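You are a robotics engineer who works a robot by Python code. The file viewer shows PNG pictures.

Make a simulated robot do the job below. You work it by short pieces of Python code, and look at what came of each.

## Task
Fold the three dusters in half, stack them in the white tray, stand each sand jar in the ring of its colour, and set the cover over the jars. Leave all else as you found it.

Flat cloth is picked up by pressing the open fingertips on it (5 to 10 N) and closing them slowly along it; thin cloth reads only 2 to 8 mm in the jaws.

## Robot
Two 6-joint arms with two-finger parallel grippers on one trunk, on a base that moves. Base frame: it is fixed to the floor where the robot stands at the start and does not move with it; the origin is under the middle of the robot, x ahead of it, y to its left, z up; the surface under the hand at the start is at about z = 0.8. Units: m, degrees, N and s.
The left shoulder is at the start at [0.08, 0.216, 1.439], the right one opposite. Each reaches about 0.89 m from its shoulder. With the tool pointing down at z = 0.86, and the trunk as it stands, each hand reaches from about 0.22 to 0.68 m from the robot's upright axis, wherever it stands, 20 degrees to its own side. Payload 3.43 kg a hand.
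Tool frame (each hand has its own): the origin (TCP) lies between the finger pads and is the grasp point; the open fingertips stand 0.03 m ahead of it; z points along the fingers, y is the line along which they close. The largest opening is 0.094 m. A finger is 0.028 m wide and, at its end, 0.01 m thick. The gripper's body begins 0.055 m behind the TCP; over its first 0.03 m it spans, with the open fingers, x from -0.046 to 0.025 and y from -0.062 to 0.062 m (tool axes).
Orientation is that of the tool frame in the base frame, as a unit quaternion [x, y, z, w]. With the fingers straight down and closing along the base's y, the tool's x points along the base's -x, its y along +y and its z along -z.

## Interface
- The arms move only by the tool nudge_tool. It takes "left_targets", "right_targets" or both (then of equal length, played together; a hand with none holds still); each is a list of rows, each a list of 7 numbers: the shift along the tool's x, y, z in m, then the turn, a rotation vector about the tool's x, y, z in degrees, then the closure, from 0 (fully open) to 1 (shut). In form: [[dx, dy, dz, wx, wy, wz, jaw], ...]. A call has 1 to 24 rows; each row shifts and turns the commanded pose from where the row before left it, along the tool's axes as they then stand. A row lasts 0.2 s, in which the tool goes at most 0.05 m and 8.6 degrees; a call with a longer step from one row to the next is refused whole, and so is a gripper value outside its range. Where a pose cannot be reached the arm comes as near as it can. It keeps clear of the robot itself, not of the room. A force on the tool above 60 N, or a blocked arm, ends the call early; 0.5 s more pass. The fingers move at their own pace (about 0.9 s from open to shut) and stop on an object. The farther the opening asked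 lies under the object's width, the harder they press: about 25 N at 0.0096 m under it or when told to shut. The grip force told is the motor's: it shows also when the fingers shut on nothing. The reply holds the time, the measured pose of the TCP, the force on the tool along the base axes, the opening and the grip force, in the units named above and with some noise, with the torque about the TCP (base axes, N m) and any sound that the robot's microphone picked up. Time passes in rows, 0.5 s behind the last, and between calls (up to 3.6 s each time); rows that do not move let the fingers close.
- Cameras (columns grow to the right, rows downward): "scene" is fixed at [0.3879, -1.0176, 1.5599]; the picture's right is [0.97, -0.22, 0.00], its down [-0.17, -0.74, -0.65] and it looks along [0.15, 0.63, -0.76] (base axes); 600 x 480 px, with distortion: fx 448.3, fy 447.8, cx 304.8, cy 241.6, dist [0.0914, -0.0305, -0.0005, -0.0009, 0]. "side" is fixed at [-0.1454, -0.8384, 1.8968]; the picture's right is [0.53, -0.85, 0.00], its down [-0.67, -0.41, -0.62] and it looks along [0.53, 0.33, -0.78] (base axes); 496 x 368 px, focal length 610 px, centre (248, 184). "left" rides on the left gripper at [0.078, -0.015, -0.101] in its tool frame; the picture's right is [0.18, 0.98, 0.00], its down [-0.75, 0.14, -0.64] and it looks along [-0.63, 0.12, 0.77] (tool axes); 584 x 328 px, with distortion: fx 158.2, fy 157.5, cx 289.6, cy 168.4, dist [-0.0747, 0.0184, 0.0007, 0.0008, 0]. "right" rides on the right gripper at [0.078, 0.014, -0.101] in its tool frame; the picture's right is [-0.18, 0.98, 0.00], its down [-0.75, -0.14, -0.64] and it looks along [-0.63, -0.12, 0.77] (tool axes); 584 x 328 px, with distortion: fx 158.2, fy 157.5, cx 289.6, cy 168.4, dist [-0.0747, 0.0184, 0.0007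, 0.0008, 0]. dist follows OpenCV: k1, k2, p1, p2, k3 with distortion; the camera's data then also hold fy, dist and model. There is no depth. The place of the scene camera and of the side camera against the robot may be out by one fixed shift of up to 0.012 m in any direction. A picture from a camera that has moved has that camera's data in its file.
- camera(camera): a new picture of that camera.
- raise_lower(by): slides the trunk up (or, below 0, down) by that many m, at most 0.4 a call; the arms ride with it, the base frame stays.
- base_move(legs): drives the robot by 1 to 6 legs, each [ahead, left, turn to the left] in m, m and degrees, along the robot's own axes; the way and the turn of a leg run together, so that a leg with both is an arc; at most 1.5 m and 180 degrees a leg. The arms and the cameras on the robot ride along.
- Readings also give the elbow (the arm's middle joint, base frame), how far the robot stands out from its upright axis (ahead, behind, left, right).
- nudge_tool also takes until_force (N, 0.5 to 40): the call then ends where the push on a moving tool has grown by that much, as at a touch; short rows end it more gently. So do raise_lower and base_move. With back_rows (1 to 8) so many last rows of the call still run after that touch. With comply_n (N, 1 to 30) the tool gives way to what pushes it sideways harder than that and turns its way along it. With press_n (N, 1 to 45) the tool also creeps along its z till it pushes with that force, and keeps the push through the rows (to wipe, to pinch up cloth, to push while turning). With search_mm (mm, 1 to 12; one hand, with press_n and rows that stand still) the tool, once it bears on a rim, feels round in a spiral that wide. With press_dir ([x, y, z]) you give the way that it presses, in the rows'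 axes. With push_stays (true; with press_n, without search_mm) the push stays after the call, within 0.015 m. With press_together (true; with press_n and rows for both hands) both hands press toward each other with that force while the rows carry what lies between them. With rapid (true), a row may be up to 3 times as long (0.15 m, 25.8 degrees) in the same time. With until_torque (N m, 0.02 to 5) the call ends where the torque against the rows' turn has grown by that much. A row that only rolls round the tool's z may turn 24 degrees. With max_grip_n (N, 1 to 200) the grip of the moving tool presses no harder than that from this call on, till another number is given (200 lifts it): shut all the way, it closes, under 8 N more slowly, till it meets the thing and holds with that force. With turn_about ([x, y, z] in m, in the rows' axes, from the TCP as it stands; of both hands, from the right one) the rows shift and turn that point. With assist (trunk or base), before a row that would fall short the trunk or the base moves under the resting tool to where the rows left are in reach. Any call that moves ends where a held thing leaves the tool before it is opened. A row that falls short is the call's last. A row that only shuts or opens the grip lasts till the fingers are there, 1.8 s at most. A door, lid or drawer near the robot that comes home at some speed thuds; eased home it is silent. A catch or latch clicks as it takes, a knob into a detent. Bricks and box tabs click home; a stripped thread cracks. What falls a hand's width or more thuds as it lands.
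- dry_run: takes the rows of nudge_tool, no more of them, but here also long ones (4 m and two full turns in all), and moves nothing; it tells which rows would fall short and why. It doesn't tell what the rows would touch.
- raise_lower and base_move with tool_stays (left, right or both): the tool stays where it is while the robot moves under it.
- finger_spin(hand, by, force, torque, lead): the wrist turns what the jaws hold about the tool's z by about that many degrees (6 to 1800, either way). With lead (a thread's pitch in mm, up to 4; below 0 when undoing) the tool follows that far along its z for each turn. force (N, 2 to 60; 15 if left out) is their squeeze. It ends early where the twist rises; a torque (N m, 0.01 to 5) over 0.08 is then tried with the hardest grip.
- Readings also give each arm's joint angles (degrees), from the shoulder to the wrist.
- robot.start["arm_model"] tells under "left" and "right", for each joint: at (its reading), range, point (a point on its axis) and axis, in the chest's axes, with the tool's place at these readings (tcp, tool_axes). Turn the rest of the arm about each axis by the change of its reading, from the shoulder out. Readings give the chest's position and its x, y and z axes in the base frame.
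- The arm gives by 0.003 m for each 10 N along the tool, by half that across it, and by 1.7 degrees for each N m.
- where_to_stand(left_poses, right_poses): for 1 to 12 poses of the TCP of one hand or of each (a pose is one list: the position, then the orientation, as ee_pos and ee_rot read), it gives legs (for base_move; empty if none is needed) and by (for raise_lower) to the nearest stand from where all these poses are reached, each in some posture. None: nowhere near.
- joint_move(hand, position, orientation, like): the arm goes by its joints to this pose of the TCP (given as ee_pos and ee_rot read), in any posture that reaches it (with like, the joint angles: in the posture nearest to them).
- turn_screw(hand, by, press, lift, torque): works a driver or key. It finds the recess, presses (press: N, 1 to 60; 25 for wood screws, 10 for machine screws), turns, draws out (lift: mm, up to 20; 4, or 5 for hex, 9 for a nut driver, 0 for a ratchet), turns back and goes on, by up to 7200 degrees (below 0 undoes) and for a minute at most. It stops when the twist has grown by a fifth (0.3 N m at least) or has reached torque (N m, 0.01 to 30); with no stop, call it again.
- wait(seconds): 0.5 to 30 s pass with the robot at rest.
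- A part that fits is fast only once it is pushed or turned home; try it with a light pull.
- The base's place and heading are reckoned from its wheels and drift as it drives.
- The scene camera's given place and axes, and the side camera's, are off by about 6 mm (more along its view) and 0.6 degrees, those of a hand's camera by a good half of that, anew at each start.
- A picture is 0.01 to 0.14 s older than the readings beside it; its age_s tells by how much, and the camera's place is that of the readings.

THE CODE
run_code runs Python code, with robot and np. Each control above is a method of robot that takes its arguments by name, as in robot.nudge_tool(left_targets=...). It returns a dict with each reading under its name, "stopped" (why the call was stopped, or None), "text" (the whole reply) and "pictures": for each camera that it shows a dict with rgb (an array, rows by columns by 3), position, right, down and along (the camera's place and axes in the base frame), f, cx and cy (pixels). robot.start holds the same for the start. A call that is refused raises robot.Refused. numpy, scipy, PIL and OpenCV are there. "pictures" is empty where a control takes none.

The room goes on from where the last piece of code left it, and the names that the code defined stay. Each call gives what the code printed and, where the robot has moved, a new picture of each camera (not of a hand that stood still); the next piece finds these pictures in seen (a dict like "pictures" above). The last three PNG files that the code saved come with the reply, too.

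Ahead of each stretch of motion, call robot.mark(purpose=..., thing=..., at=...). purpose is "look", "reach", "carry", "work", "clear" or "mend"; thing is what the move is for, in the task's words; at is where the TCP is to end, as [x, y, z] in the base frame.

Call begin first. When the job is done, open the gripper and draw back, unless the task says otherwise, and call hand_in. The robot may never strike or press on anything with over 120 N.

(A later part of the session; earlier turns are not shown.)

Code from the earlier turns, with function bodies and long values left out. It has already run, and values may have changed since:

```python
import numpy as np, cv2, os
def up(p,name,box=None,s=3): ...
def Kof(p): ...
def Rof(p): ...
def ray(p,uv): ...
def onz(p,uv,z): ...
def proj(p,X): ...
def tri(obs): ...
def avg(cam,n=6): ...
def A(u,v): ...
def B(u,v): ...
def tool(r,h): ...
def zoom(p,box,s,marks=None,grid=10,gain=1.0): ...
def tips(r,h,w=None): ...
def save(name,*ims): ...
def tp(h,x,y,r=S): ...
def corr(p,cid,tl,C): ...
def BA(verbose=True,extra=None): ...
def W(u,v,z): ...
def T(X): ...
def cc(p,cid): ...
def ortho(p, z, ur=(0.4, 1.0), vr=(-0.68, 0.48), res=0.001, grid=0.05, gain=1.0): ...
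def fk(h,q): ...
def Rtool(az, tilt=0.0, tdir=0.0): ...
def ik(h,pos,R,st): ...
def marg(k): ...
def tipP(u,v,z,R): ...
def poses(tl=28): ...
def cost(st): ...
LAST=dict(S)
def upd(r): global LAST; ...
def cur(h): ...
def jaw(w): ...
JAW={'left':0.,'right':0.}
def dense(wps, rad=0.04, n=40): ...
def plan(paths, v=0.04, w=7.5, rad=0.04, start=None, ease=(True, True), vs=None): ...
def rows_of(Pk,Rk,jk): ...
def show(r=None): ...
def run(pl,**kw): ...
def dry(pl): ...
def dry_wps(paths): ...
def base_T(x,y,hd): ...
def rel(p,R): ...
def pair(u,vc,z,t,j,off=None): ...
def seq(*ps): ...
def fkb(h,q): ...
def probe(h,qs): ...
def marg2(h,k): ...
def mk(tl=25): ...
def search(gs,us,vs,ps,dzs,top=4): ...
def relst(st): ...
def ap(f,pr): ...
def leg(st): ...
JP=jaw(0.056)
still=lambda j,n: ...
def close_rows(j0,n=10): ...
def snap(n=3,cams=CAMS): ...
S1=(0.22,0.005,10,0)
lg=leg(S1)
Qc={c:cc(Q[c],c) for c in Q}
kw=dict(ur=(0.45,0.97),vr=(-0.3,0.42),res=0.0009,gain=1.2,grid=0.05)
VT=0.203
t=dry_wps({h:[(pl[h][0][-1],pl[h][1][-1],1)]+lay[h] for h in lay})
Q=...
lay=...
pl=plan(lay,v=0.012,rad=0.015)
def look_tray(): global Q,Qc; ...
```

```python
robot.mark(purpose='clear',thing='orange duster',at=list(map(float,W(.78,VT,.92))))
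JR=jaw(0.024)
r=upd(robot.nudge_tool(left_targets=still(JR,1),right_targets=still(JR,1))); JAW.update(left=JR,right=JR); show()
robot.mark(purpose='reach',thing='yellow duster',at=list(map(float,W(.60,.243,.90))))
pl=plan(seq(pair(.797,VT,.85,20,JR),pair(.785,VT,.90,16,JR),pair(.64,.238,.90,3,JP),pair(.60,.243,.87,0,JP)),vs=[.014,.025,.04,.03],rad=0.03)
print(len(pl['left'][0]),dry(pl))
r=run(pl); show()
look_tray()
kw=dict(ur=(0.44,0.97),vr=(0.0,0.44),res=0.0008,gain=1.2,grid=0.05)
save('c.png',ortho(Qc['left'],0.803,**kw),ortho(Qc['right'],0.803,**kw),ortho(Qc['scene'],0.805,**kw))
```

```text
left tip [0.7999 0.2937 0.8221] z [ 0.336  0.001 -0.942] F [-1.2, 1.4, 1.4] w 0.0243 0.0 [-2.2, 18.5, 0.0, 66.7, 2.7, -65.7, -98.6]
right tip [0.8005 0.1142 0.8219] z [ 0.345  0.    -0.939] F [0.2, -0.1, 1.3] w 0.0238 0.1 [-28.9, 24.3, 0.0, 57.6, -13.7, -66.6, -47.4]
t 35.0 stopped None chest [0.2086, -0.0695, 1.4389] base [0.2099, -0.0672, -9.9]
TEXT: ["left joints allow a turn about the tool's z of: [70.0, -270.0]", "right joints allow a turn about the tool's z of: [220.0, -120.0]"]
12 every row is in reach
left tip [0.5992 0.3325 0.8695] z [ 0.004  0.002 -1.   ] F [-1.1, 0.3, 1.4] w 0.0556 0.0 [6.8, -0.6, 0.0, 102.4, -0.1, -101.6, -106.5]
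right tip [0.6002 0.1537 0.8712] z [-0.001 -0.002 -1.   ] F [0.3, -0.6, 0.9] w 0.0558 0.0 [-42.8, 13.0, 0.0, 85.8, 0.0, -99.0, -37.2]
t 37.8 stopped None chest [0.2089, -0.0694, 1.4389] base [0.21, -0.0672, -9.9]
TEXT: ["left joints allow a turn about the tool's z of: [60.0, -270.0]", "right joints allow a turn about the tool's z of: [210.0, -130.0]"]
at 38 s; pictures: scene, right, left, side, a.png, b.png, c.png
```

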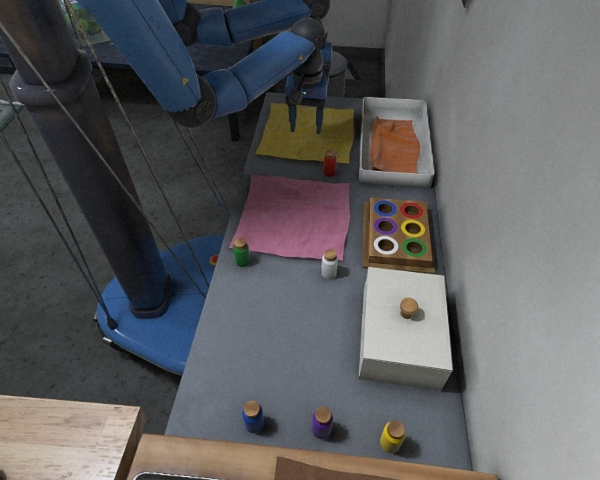

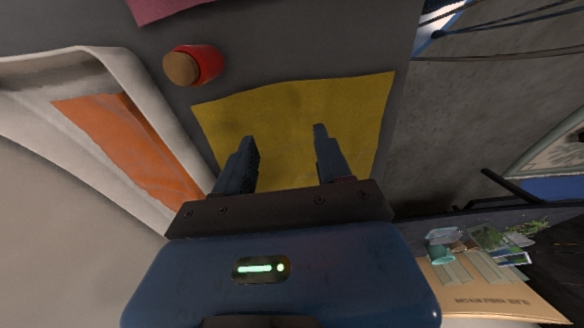

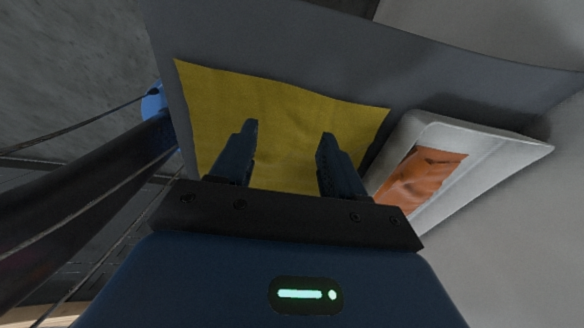

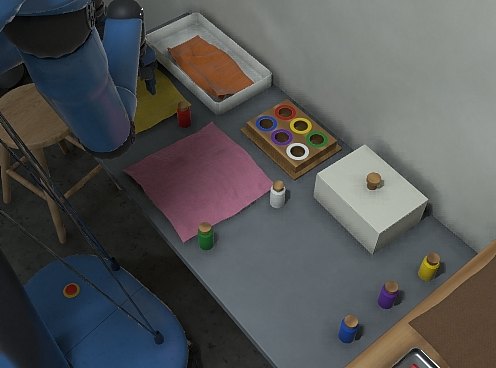

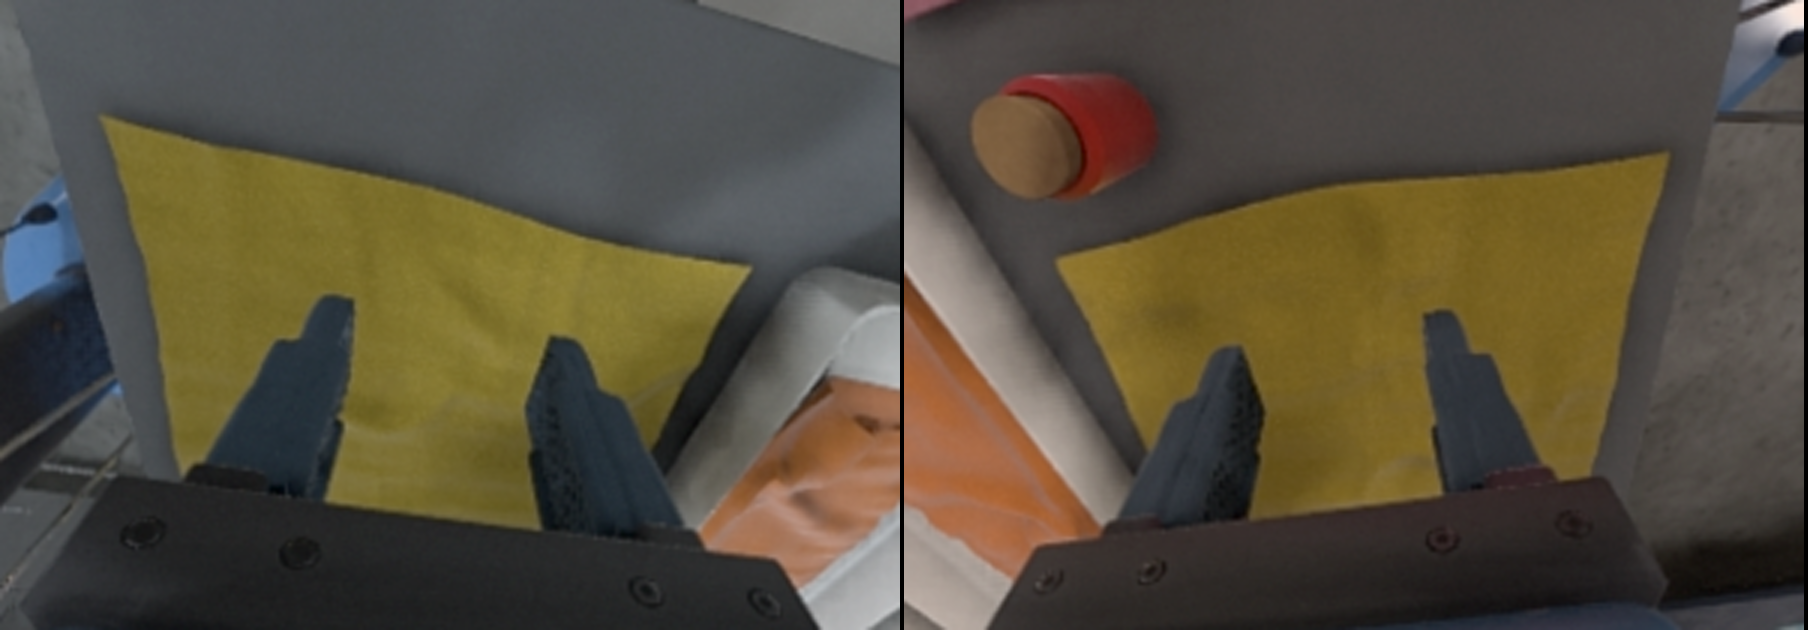

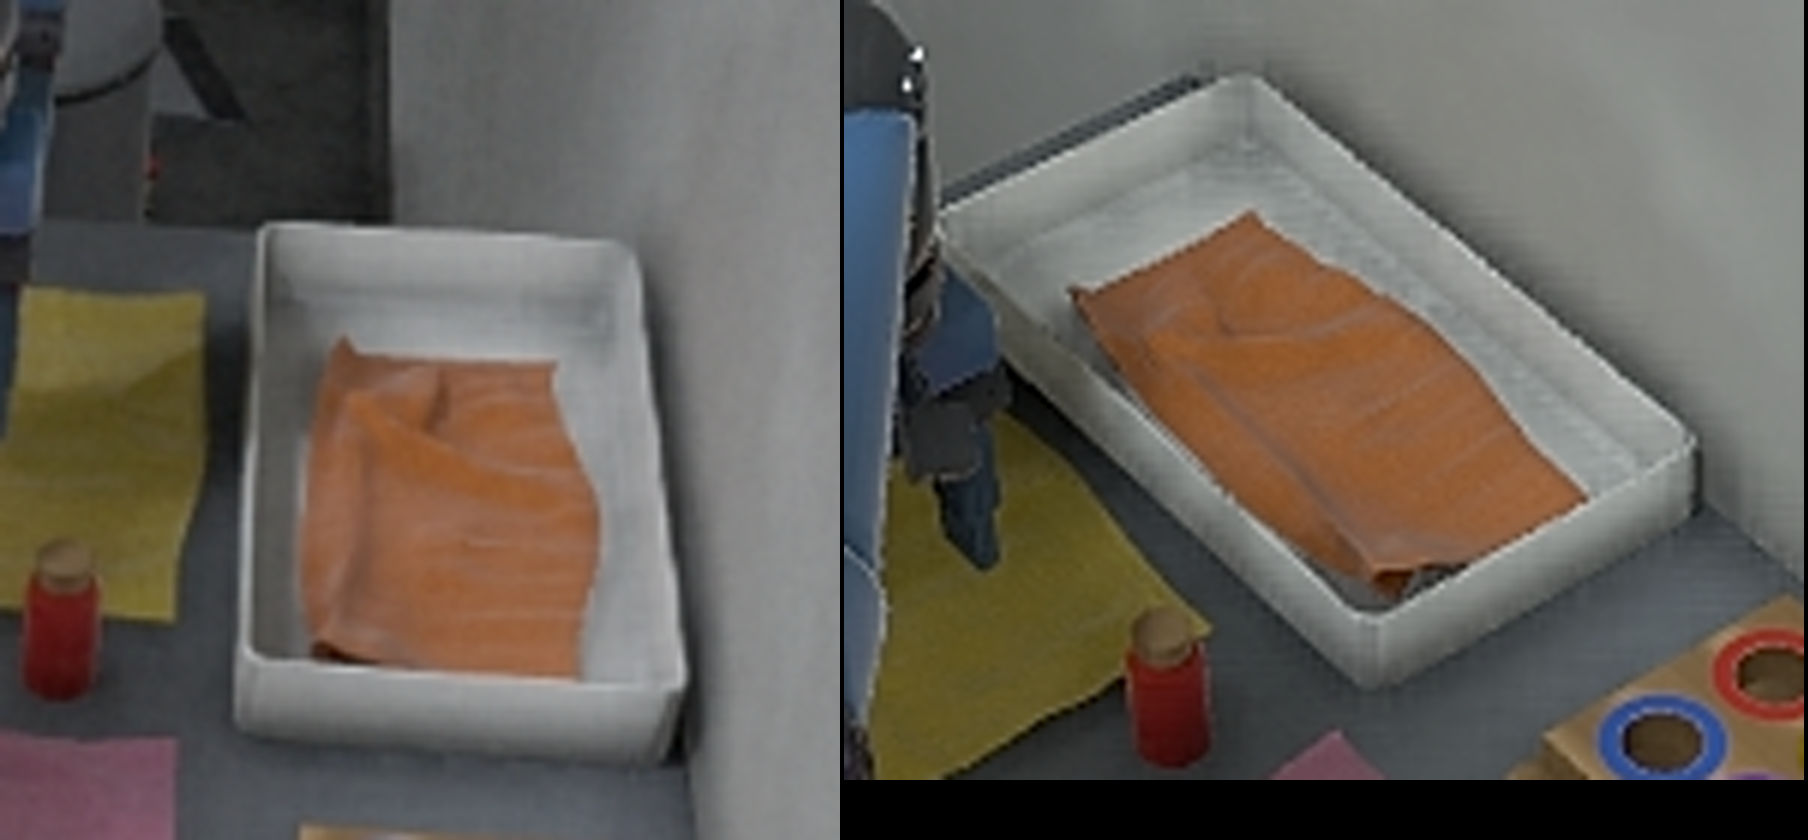

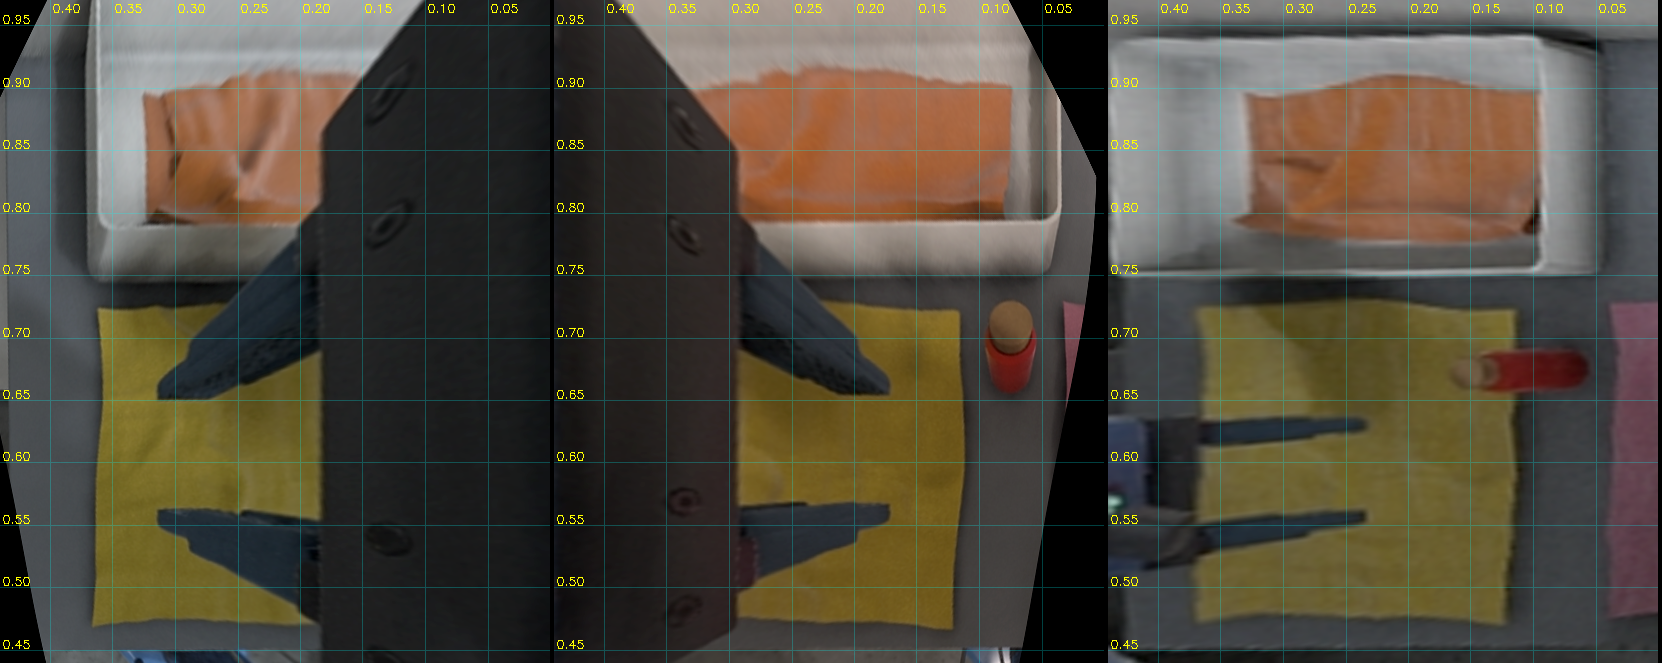

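```python
x,e=tri([(Qc['scene'],(378.3,125.4)),(Qc['side'],(183.1,56.3))]);print('wrinkle',T(x),e)
x,e=tri([(Qc['scene'],(377,116)),(Qc['side'],(167.5,47.6))]);print('crease left end',T(x),e)
OFF=0.097
UY,VY=0.597,0.238
robot.mark(purpose='reach',thing='yellow duster',at=list(map(float,W(UY,VY,.831))))
r=run(plan(seq(pair(UY,VY,.83,0,JP),pair(UY,VY,.807,0,JP)),vs=[.025,.015],rad=0.01)); show()
r=upd(robot.nudge_tool(left_targets=still(JP,8),right_targets=still(JP,8),press_n=8)); show()
if min(r['left_wrist_force'][2],r['right_wrist_force'][2])>5:
    robot.mark(purpose='work',thing='yellow duster',at=list(map(float,W(UY,VY,.831))))
    r=upd(robot.nudge_tool(left_targets=close_rows(JP,7),right_targets=close_rows(JP,7),press_n=7.5)); JAW.update(left=1.,right=1.); show()
Q=snap()
save('a.png',zoom(Q['left'],(140,50,420,210),3,grid=0,gain=1.6),zoom(Q['right'],(160,50,420,210),3,grid=0,gain=1.6))
```

```text
wrinkle [0.7951 0.253  0.831 ] [0.0006, 0.0006]
crease left end [0.7934 0.3275 0.8117] [0.0003, 0.0003]
left tip [0.597  0.3347 0.8075] z [ 0.001  0.002 -1.   ] F [0.1, 0.9, 1.4] w 0.0556 0.1 [7.2, -0.7, 0.0, 91.3, -0.1, -90.5, -107.4]
right tip [0.5971 0.1409 0.8071] z [-0.001 -0.002 -1.   ] F [0.1, -0.5, 0.7] w 0.0558 0.1 [-42.1, 11.7, 0.0, 76.1, 0.0, -87.9, -38.0]
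t 39.3 stopped None chest [0.2085, -0.0695, 1.4389] base [0.21, -0.0672, -9.9]
TEXT: ["left joints allow a turn about the tool's z of: [60.0, -280.0]", "right joints allow a turn about the tool's z of: [210.0, -130.0]"]
left tip [0.5969 0.3346 0.8014] z [-0.     0.003 -1.   ] F [-1.7, 1.6, 8.2] w 0.0556 0.0 [7.2, -0.4, 0.0, 89.8, -0.2, -89.4, -107.3]
right tip [0.5971 0.141  0.8014] z [ 0.    -0.003 -1.   ] F [1.2, -0.8, 7.8] w 0.0556 0.0 [-42.1, 12.0, 0.0, 74.5, -0.1, -86.7, -37.9]
t 41.0 stopped None chest [0.2069, -0.0699, 1.4389] base [0.2099, -0.0672, -9.9]
TEXT: ["left joints allow a turn about the tool's z of: [60.0, -280.0]", "right joints allow a turn about the tool's z of: [210.0, -130.0]"]
left tip [0.5961 0.3345 0.8015] z [-0.005 -0.004 -1.   ] F [-3.2, 1.4, 7.8] w 0.0025 9.7 [7.4, -0.2, 0.0, 89.5, 0.1, -89.8, -107.4]
right tip [0.5967 0.1416 0.8015] z [-0.003  0.002 -1.   ] F [-0.9, 0.7, 6.7] w 0.0025 25.2 [-42.0, 12.0, 0.0, 74.5, 0.2, -86.6, -38.0]
t 49.0 stopped None chest [0.2065, -0.0696, 1.4389] base [0.2099, -0.0672, -9.9]
TEXT: ["left joints allow a turn about the tool's z of: [60.0, -280.0]", "right joints allow a turn about the tool's z of: [210.0, -130.0]"]
at 49 s; pictures: scene, right, left, side, a.png
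```

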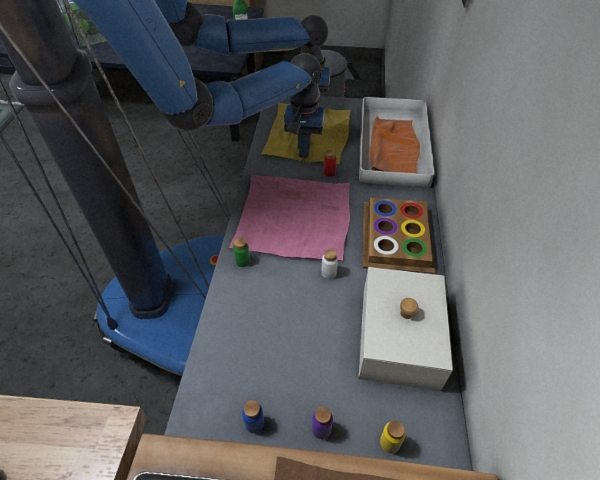

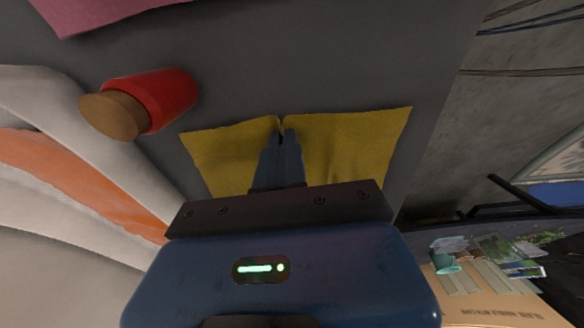

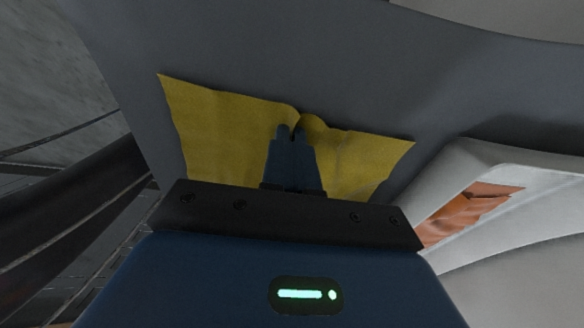

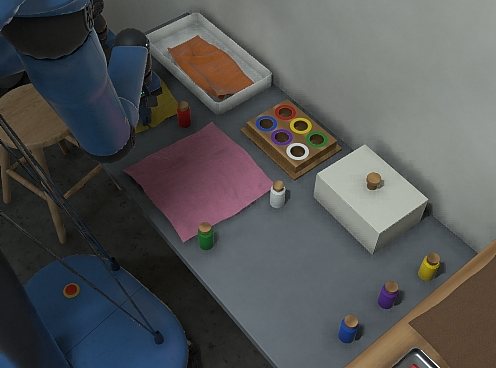

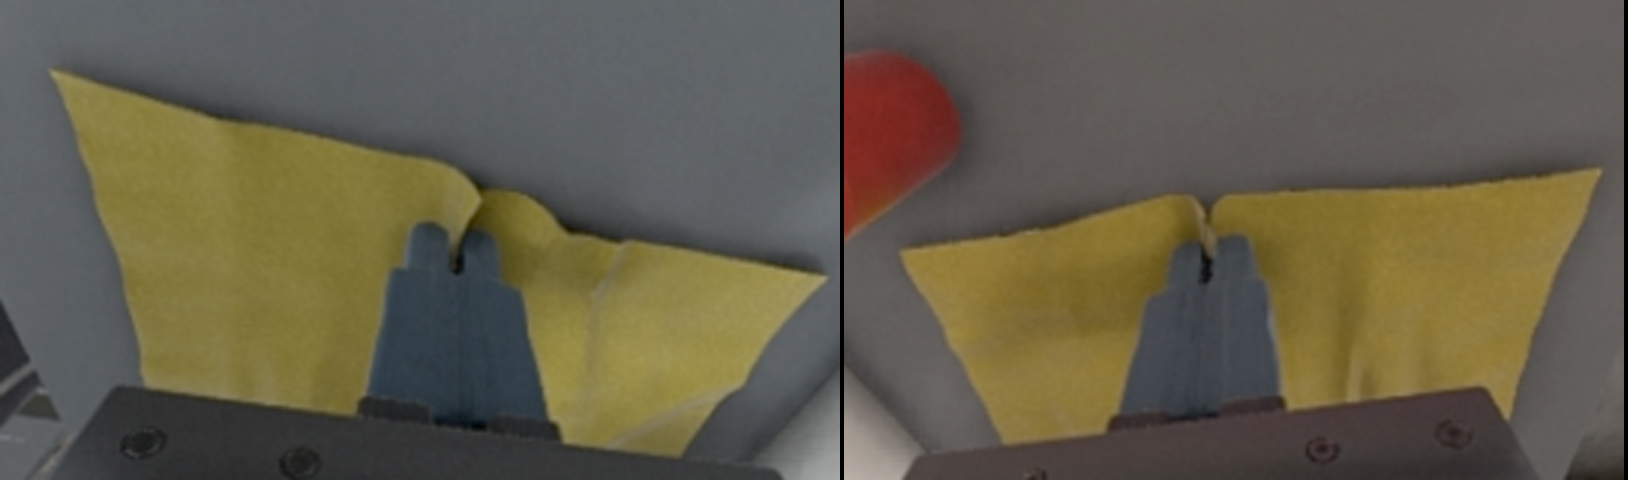

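```python
robot.mark(purpose='work',thing='fold yellow duster',at=list(map(float,W(.85,VT,1.0))))
pl=plan(seq(pair(UY,VY,.808,0,1),pair(UY+.003,VY,.90,6,1),pair(.66,VY-.003,.98,22,1),pair(.865,VT,.975,28,1)),vs=[.004,.02,.025,.03],rad=0.03)
print(len(pl['left'][0]),dry(pl))
r=run(pl); show()
look_tray()
```

```text
20 every row is in reach
left tip [0.8654 0.3    0.9724] z [ 0.47   0.004 -0.883] F [0.6, 1.4, 0.5] w 0.0025 9.6 [-2.1, 24.4, 0.0, 82.3, 3.5, -79.0, -97.6]
right tip [0.8655 0.1049 0.9716] z [ 0.468  0.    -0.884] F [-0.3, -0.2, -1.0] w 0.0024 24.8 [-25.5, 27.2, 0.0, 77.6, -15.9, -81.8, -55.5]
t 53.3 stopped None chest [0.2087, -0.0695, 1.4389] base [0.21, -0.0672, -9.9]
TEXT: ["left joints allow a turn about the tool's z of: [70.0, -270.0]", "right joints allow a turn about the tool's z of: [220.0, -110.0]"]
at 54 s; pictures: scene, right, left, side, a.png, b.png
```

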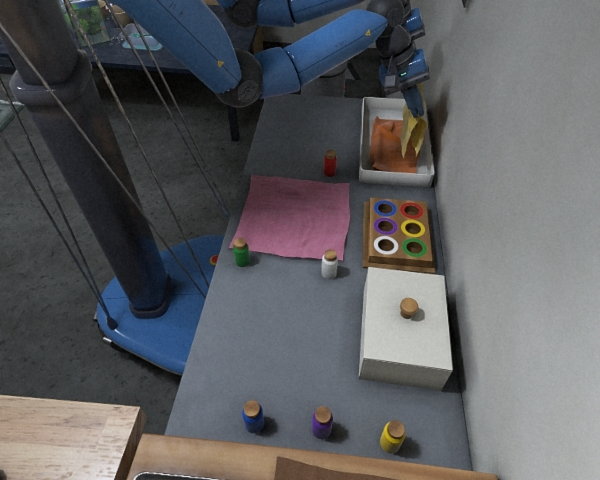

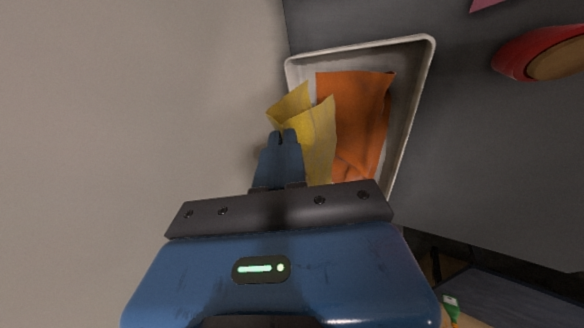

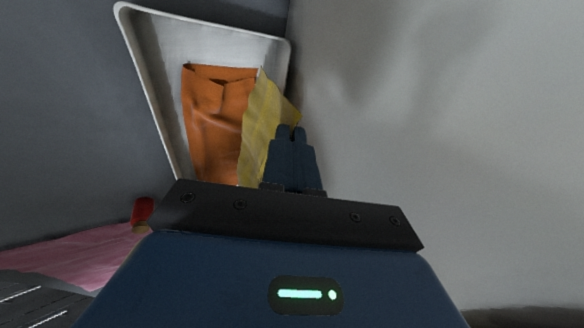

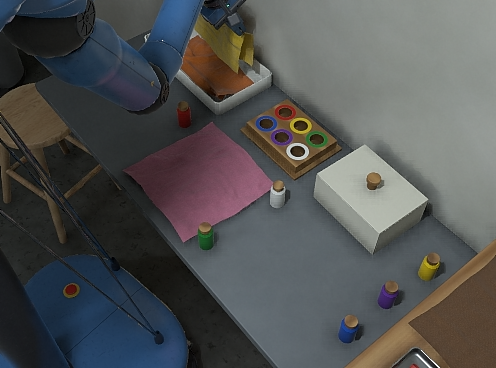

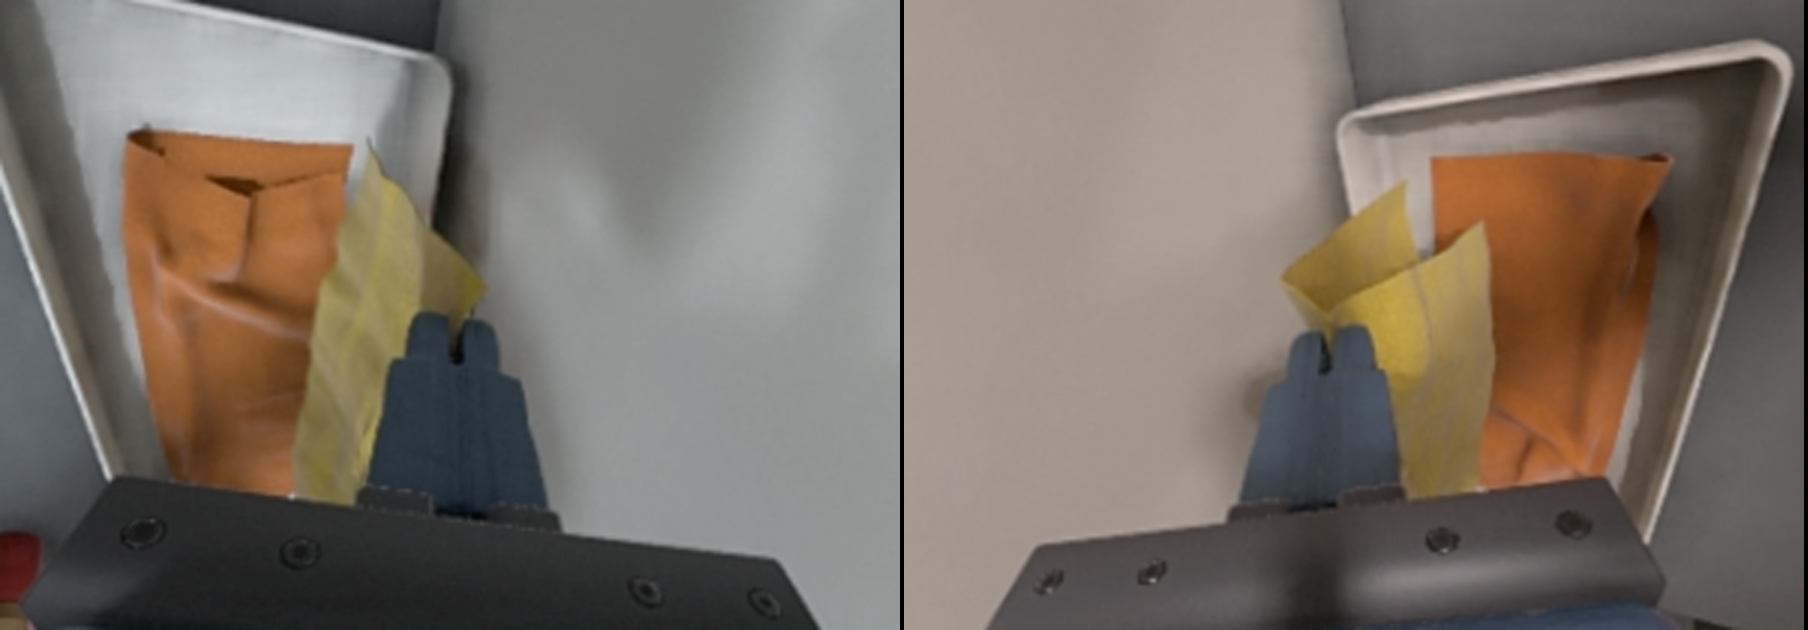

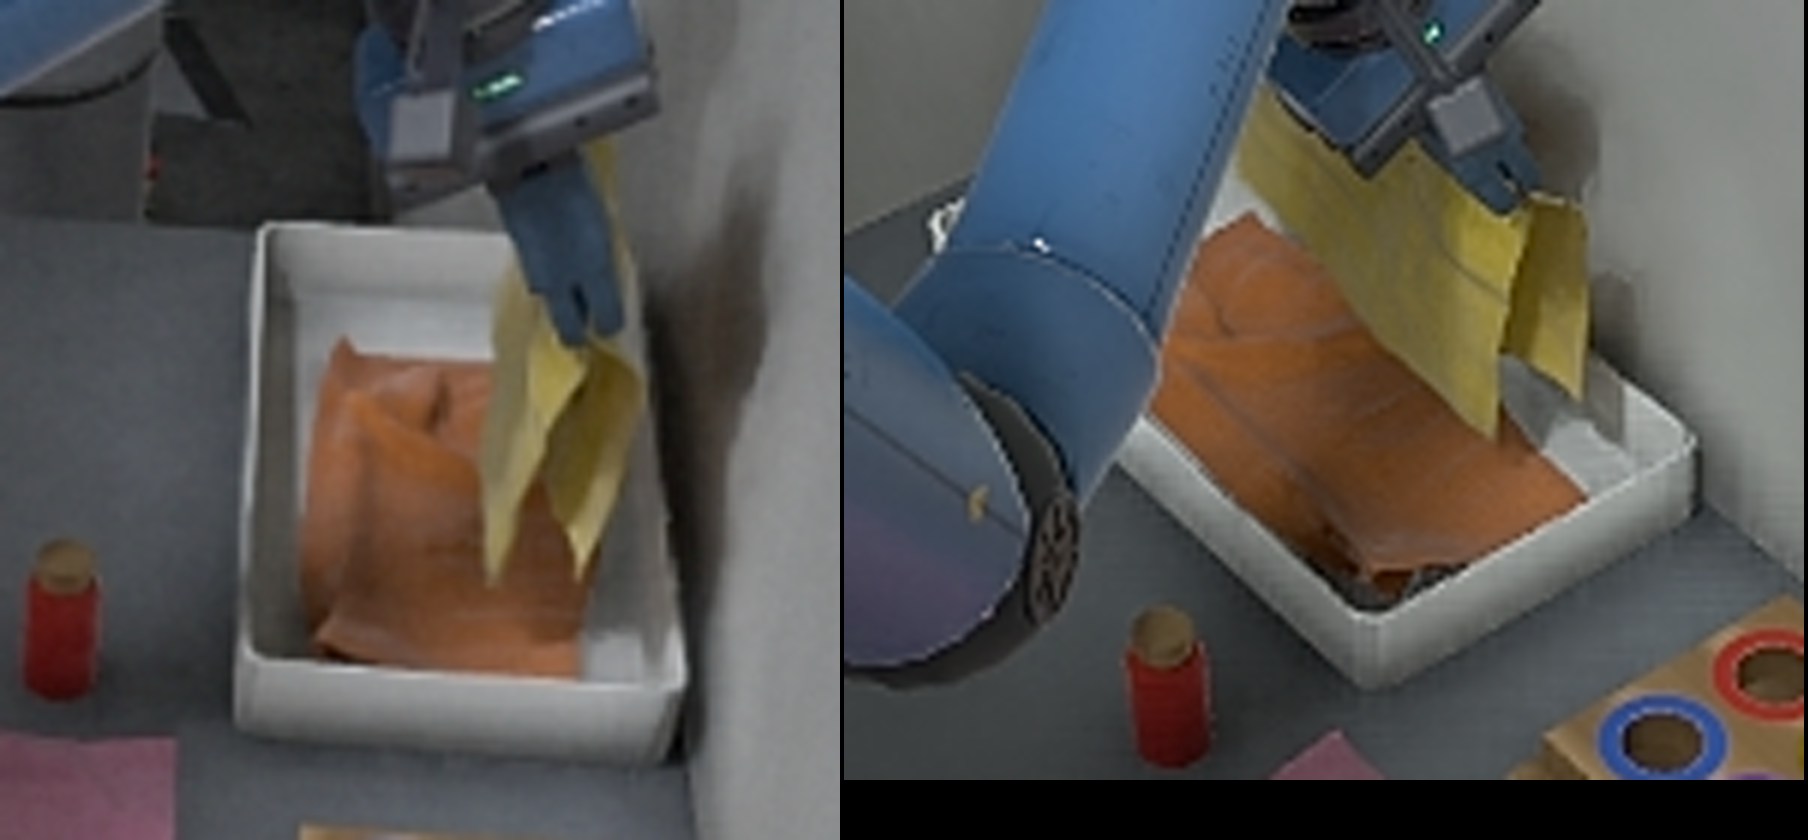

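```python
for nm,o in {'near':(((1482-904)/3+140,222/3+20),(492/6+320,585/6+60),((1493-844)/6+130,438/6)),'far':(((1407-904)/3+140,181/3+20),(579/6+320,578/6+60),((1579-844)/6+130,400/6))}.items():
    x,e=tri([(Qc['right'],np.array(o[0])-.35),(Qc['scene'],np.array(o[1])-.4),(Qc['side'],np.array(o[2])-.4)]);print(nm,T(x),e)
robot.mark(purpose='carry',thing='lay the folded yellow duster on the stack in the white tray',at=list(map(float,W(.79,VT,.858))))
lay=seq(pair(.885,VT,.942,30,1),pair(.903,VT,.918,30,1),pair(.890,VT,.905,30,1),pair(.862,VT,.893,28,1),pair(.833,VT,.869,25,1),pair(.810,VT,.845,22,1),pair(.801,VT,.831,20,1))
pl=plan(lay,vs=[.015,.012,.009,.012,.012,.012,.012],rad=0.008); print(len(pl['left'][0]),dry(pl))
r=run(pl); show(); look_tray()
```

```text
near [0.8528 0.0951 0.8528] [0.0013, 0.0012, 0.0019]
far [0.8801 0.0709 0.8763] [0.0024, 0.0015, 0.0012]
19 every row is in reach
left tip [0.8007 0.2991 0.8307] z [ 0.345 -0.002 -0.938] F [-0.9, 2.2, 3.1] w 0.0025 9.8 [-1.4, 18.1, 0.0, 68.7, 3.3, -66.8, -99.4]
right tip [0.801  0.1056 0.831 ] z [ 0.342 -0.004 -0.94 ] F [0.4, -0.3, -0.1] w 0.0024 25.1 [-28.1, 23.1, 0.0, 61.3, -13.3, -69.0, -48.9]
t 58.3 stopped None chest [0.2085, -0.0696, 1.4389] base [0.21, -0.0672, -9.9]
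TEXT: ["left joints allow a turn about the tool's z of: [70.0, -270.0]", "right joints allow a turn about the tool's z of: [220.0, -120.0]"]
at 58 s; pictures: scene, right, left, side, a.png, b.png
```

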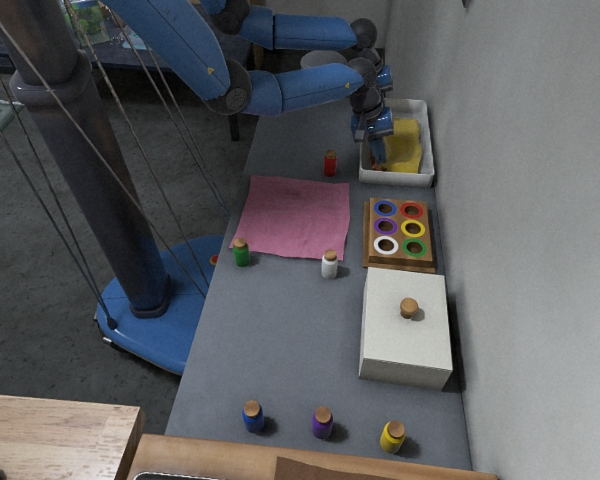

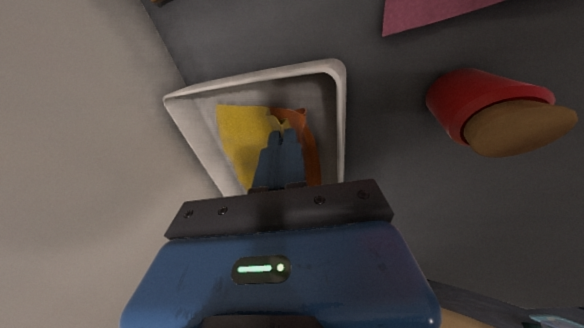

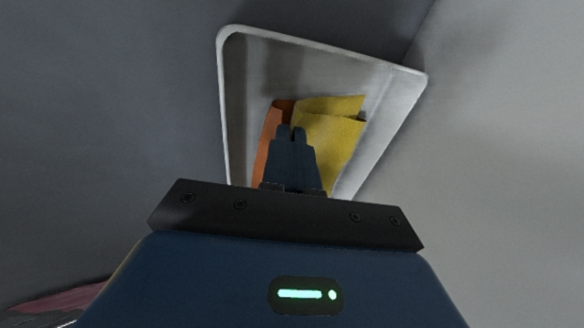

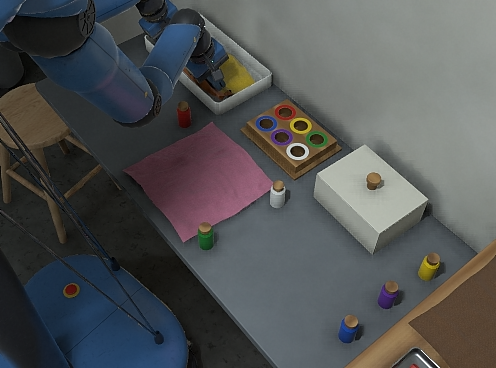

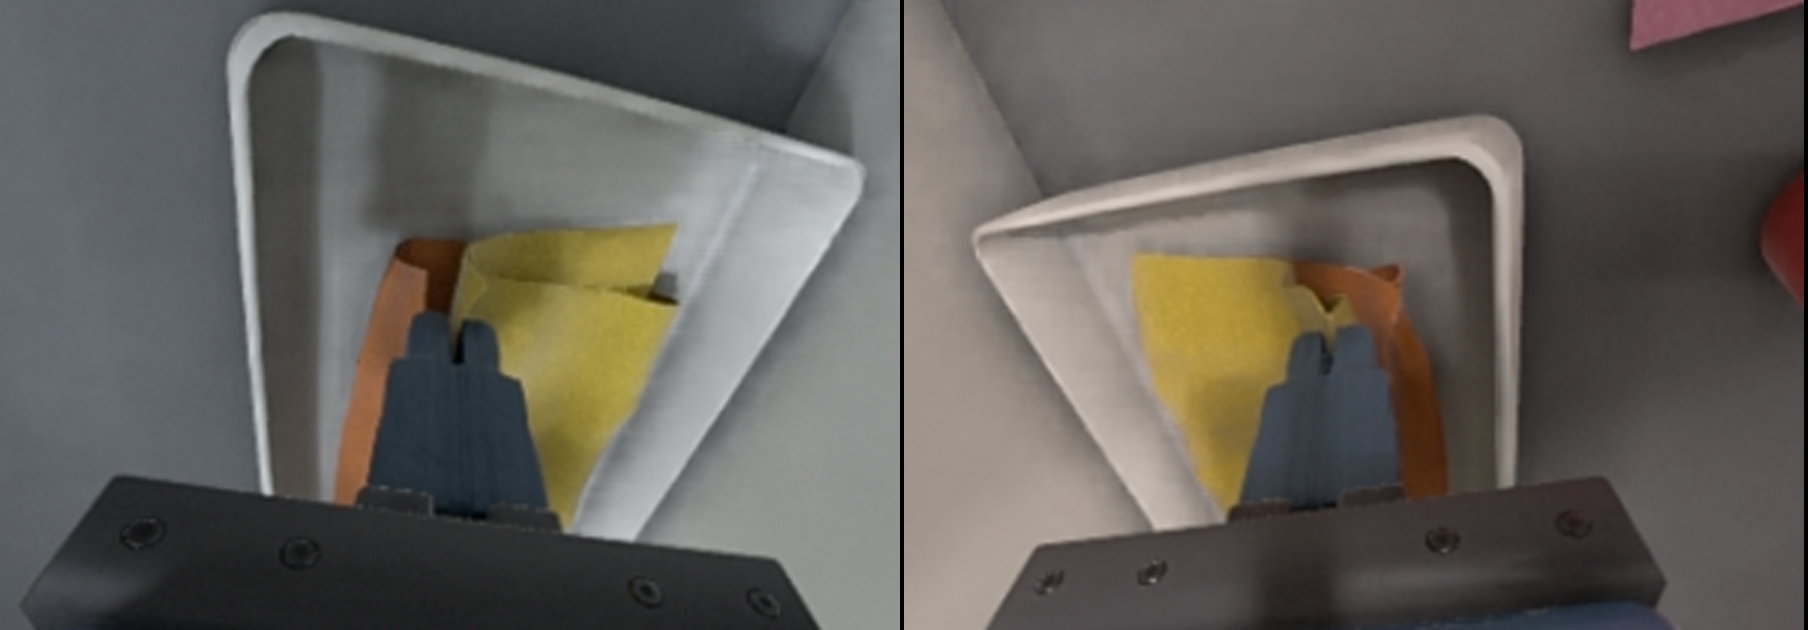

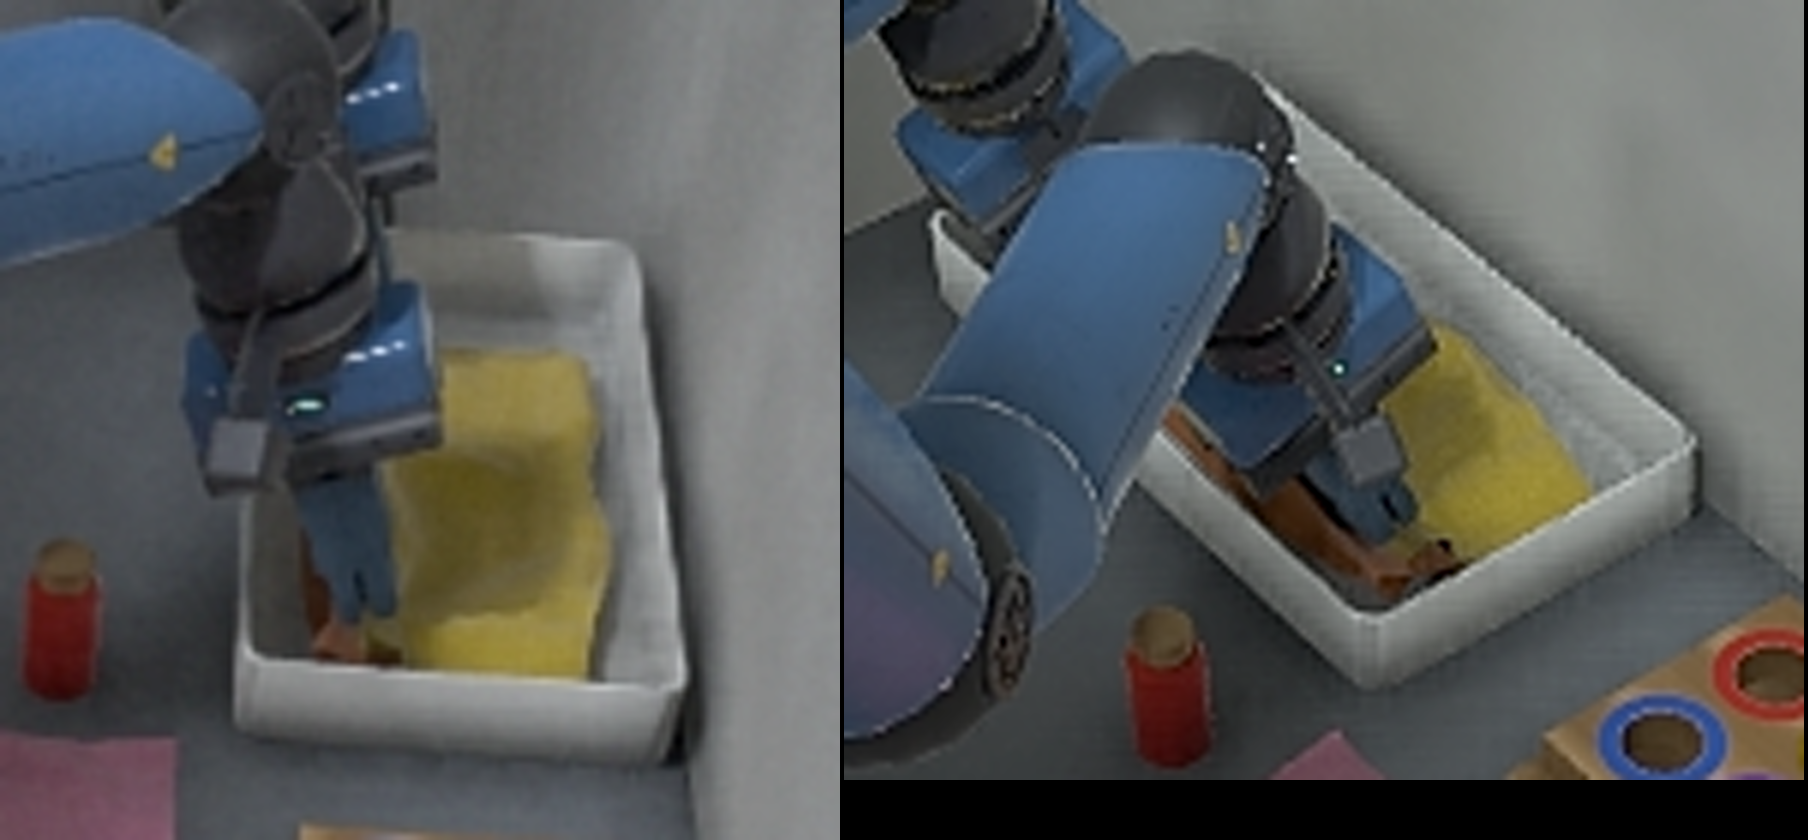

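```python
Q=snap(8);Qc={c:cc(Q[c],c) for c in Q}
save('a.png',zoom(Q['left'],(245,80,385,200),6,grid=0,gain=1.4),zoom(Q['right'],(200,85,335,200),6,grid=0,gain=1.6))
save('b.png',zoom(Q['scene'],(360,105,440,185),10,grid=0,gain=1.2),zoom(Q['side'],(185,40,275,115),10,grid=0,gain=1.2))
kw=dict(ur=(0.73,0.95),vr=(0.02,0.40),res=0.0005,gain=1.3,grid=0.02)
save('c.png',ortho(Qc['left'],0.81,**kw),ortho(Qc['right'],0.81,**kw))
```

```text
at 58 s; pictures: a.png, b.png, c.png
```

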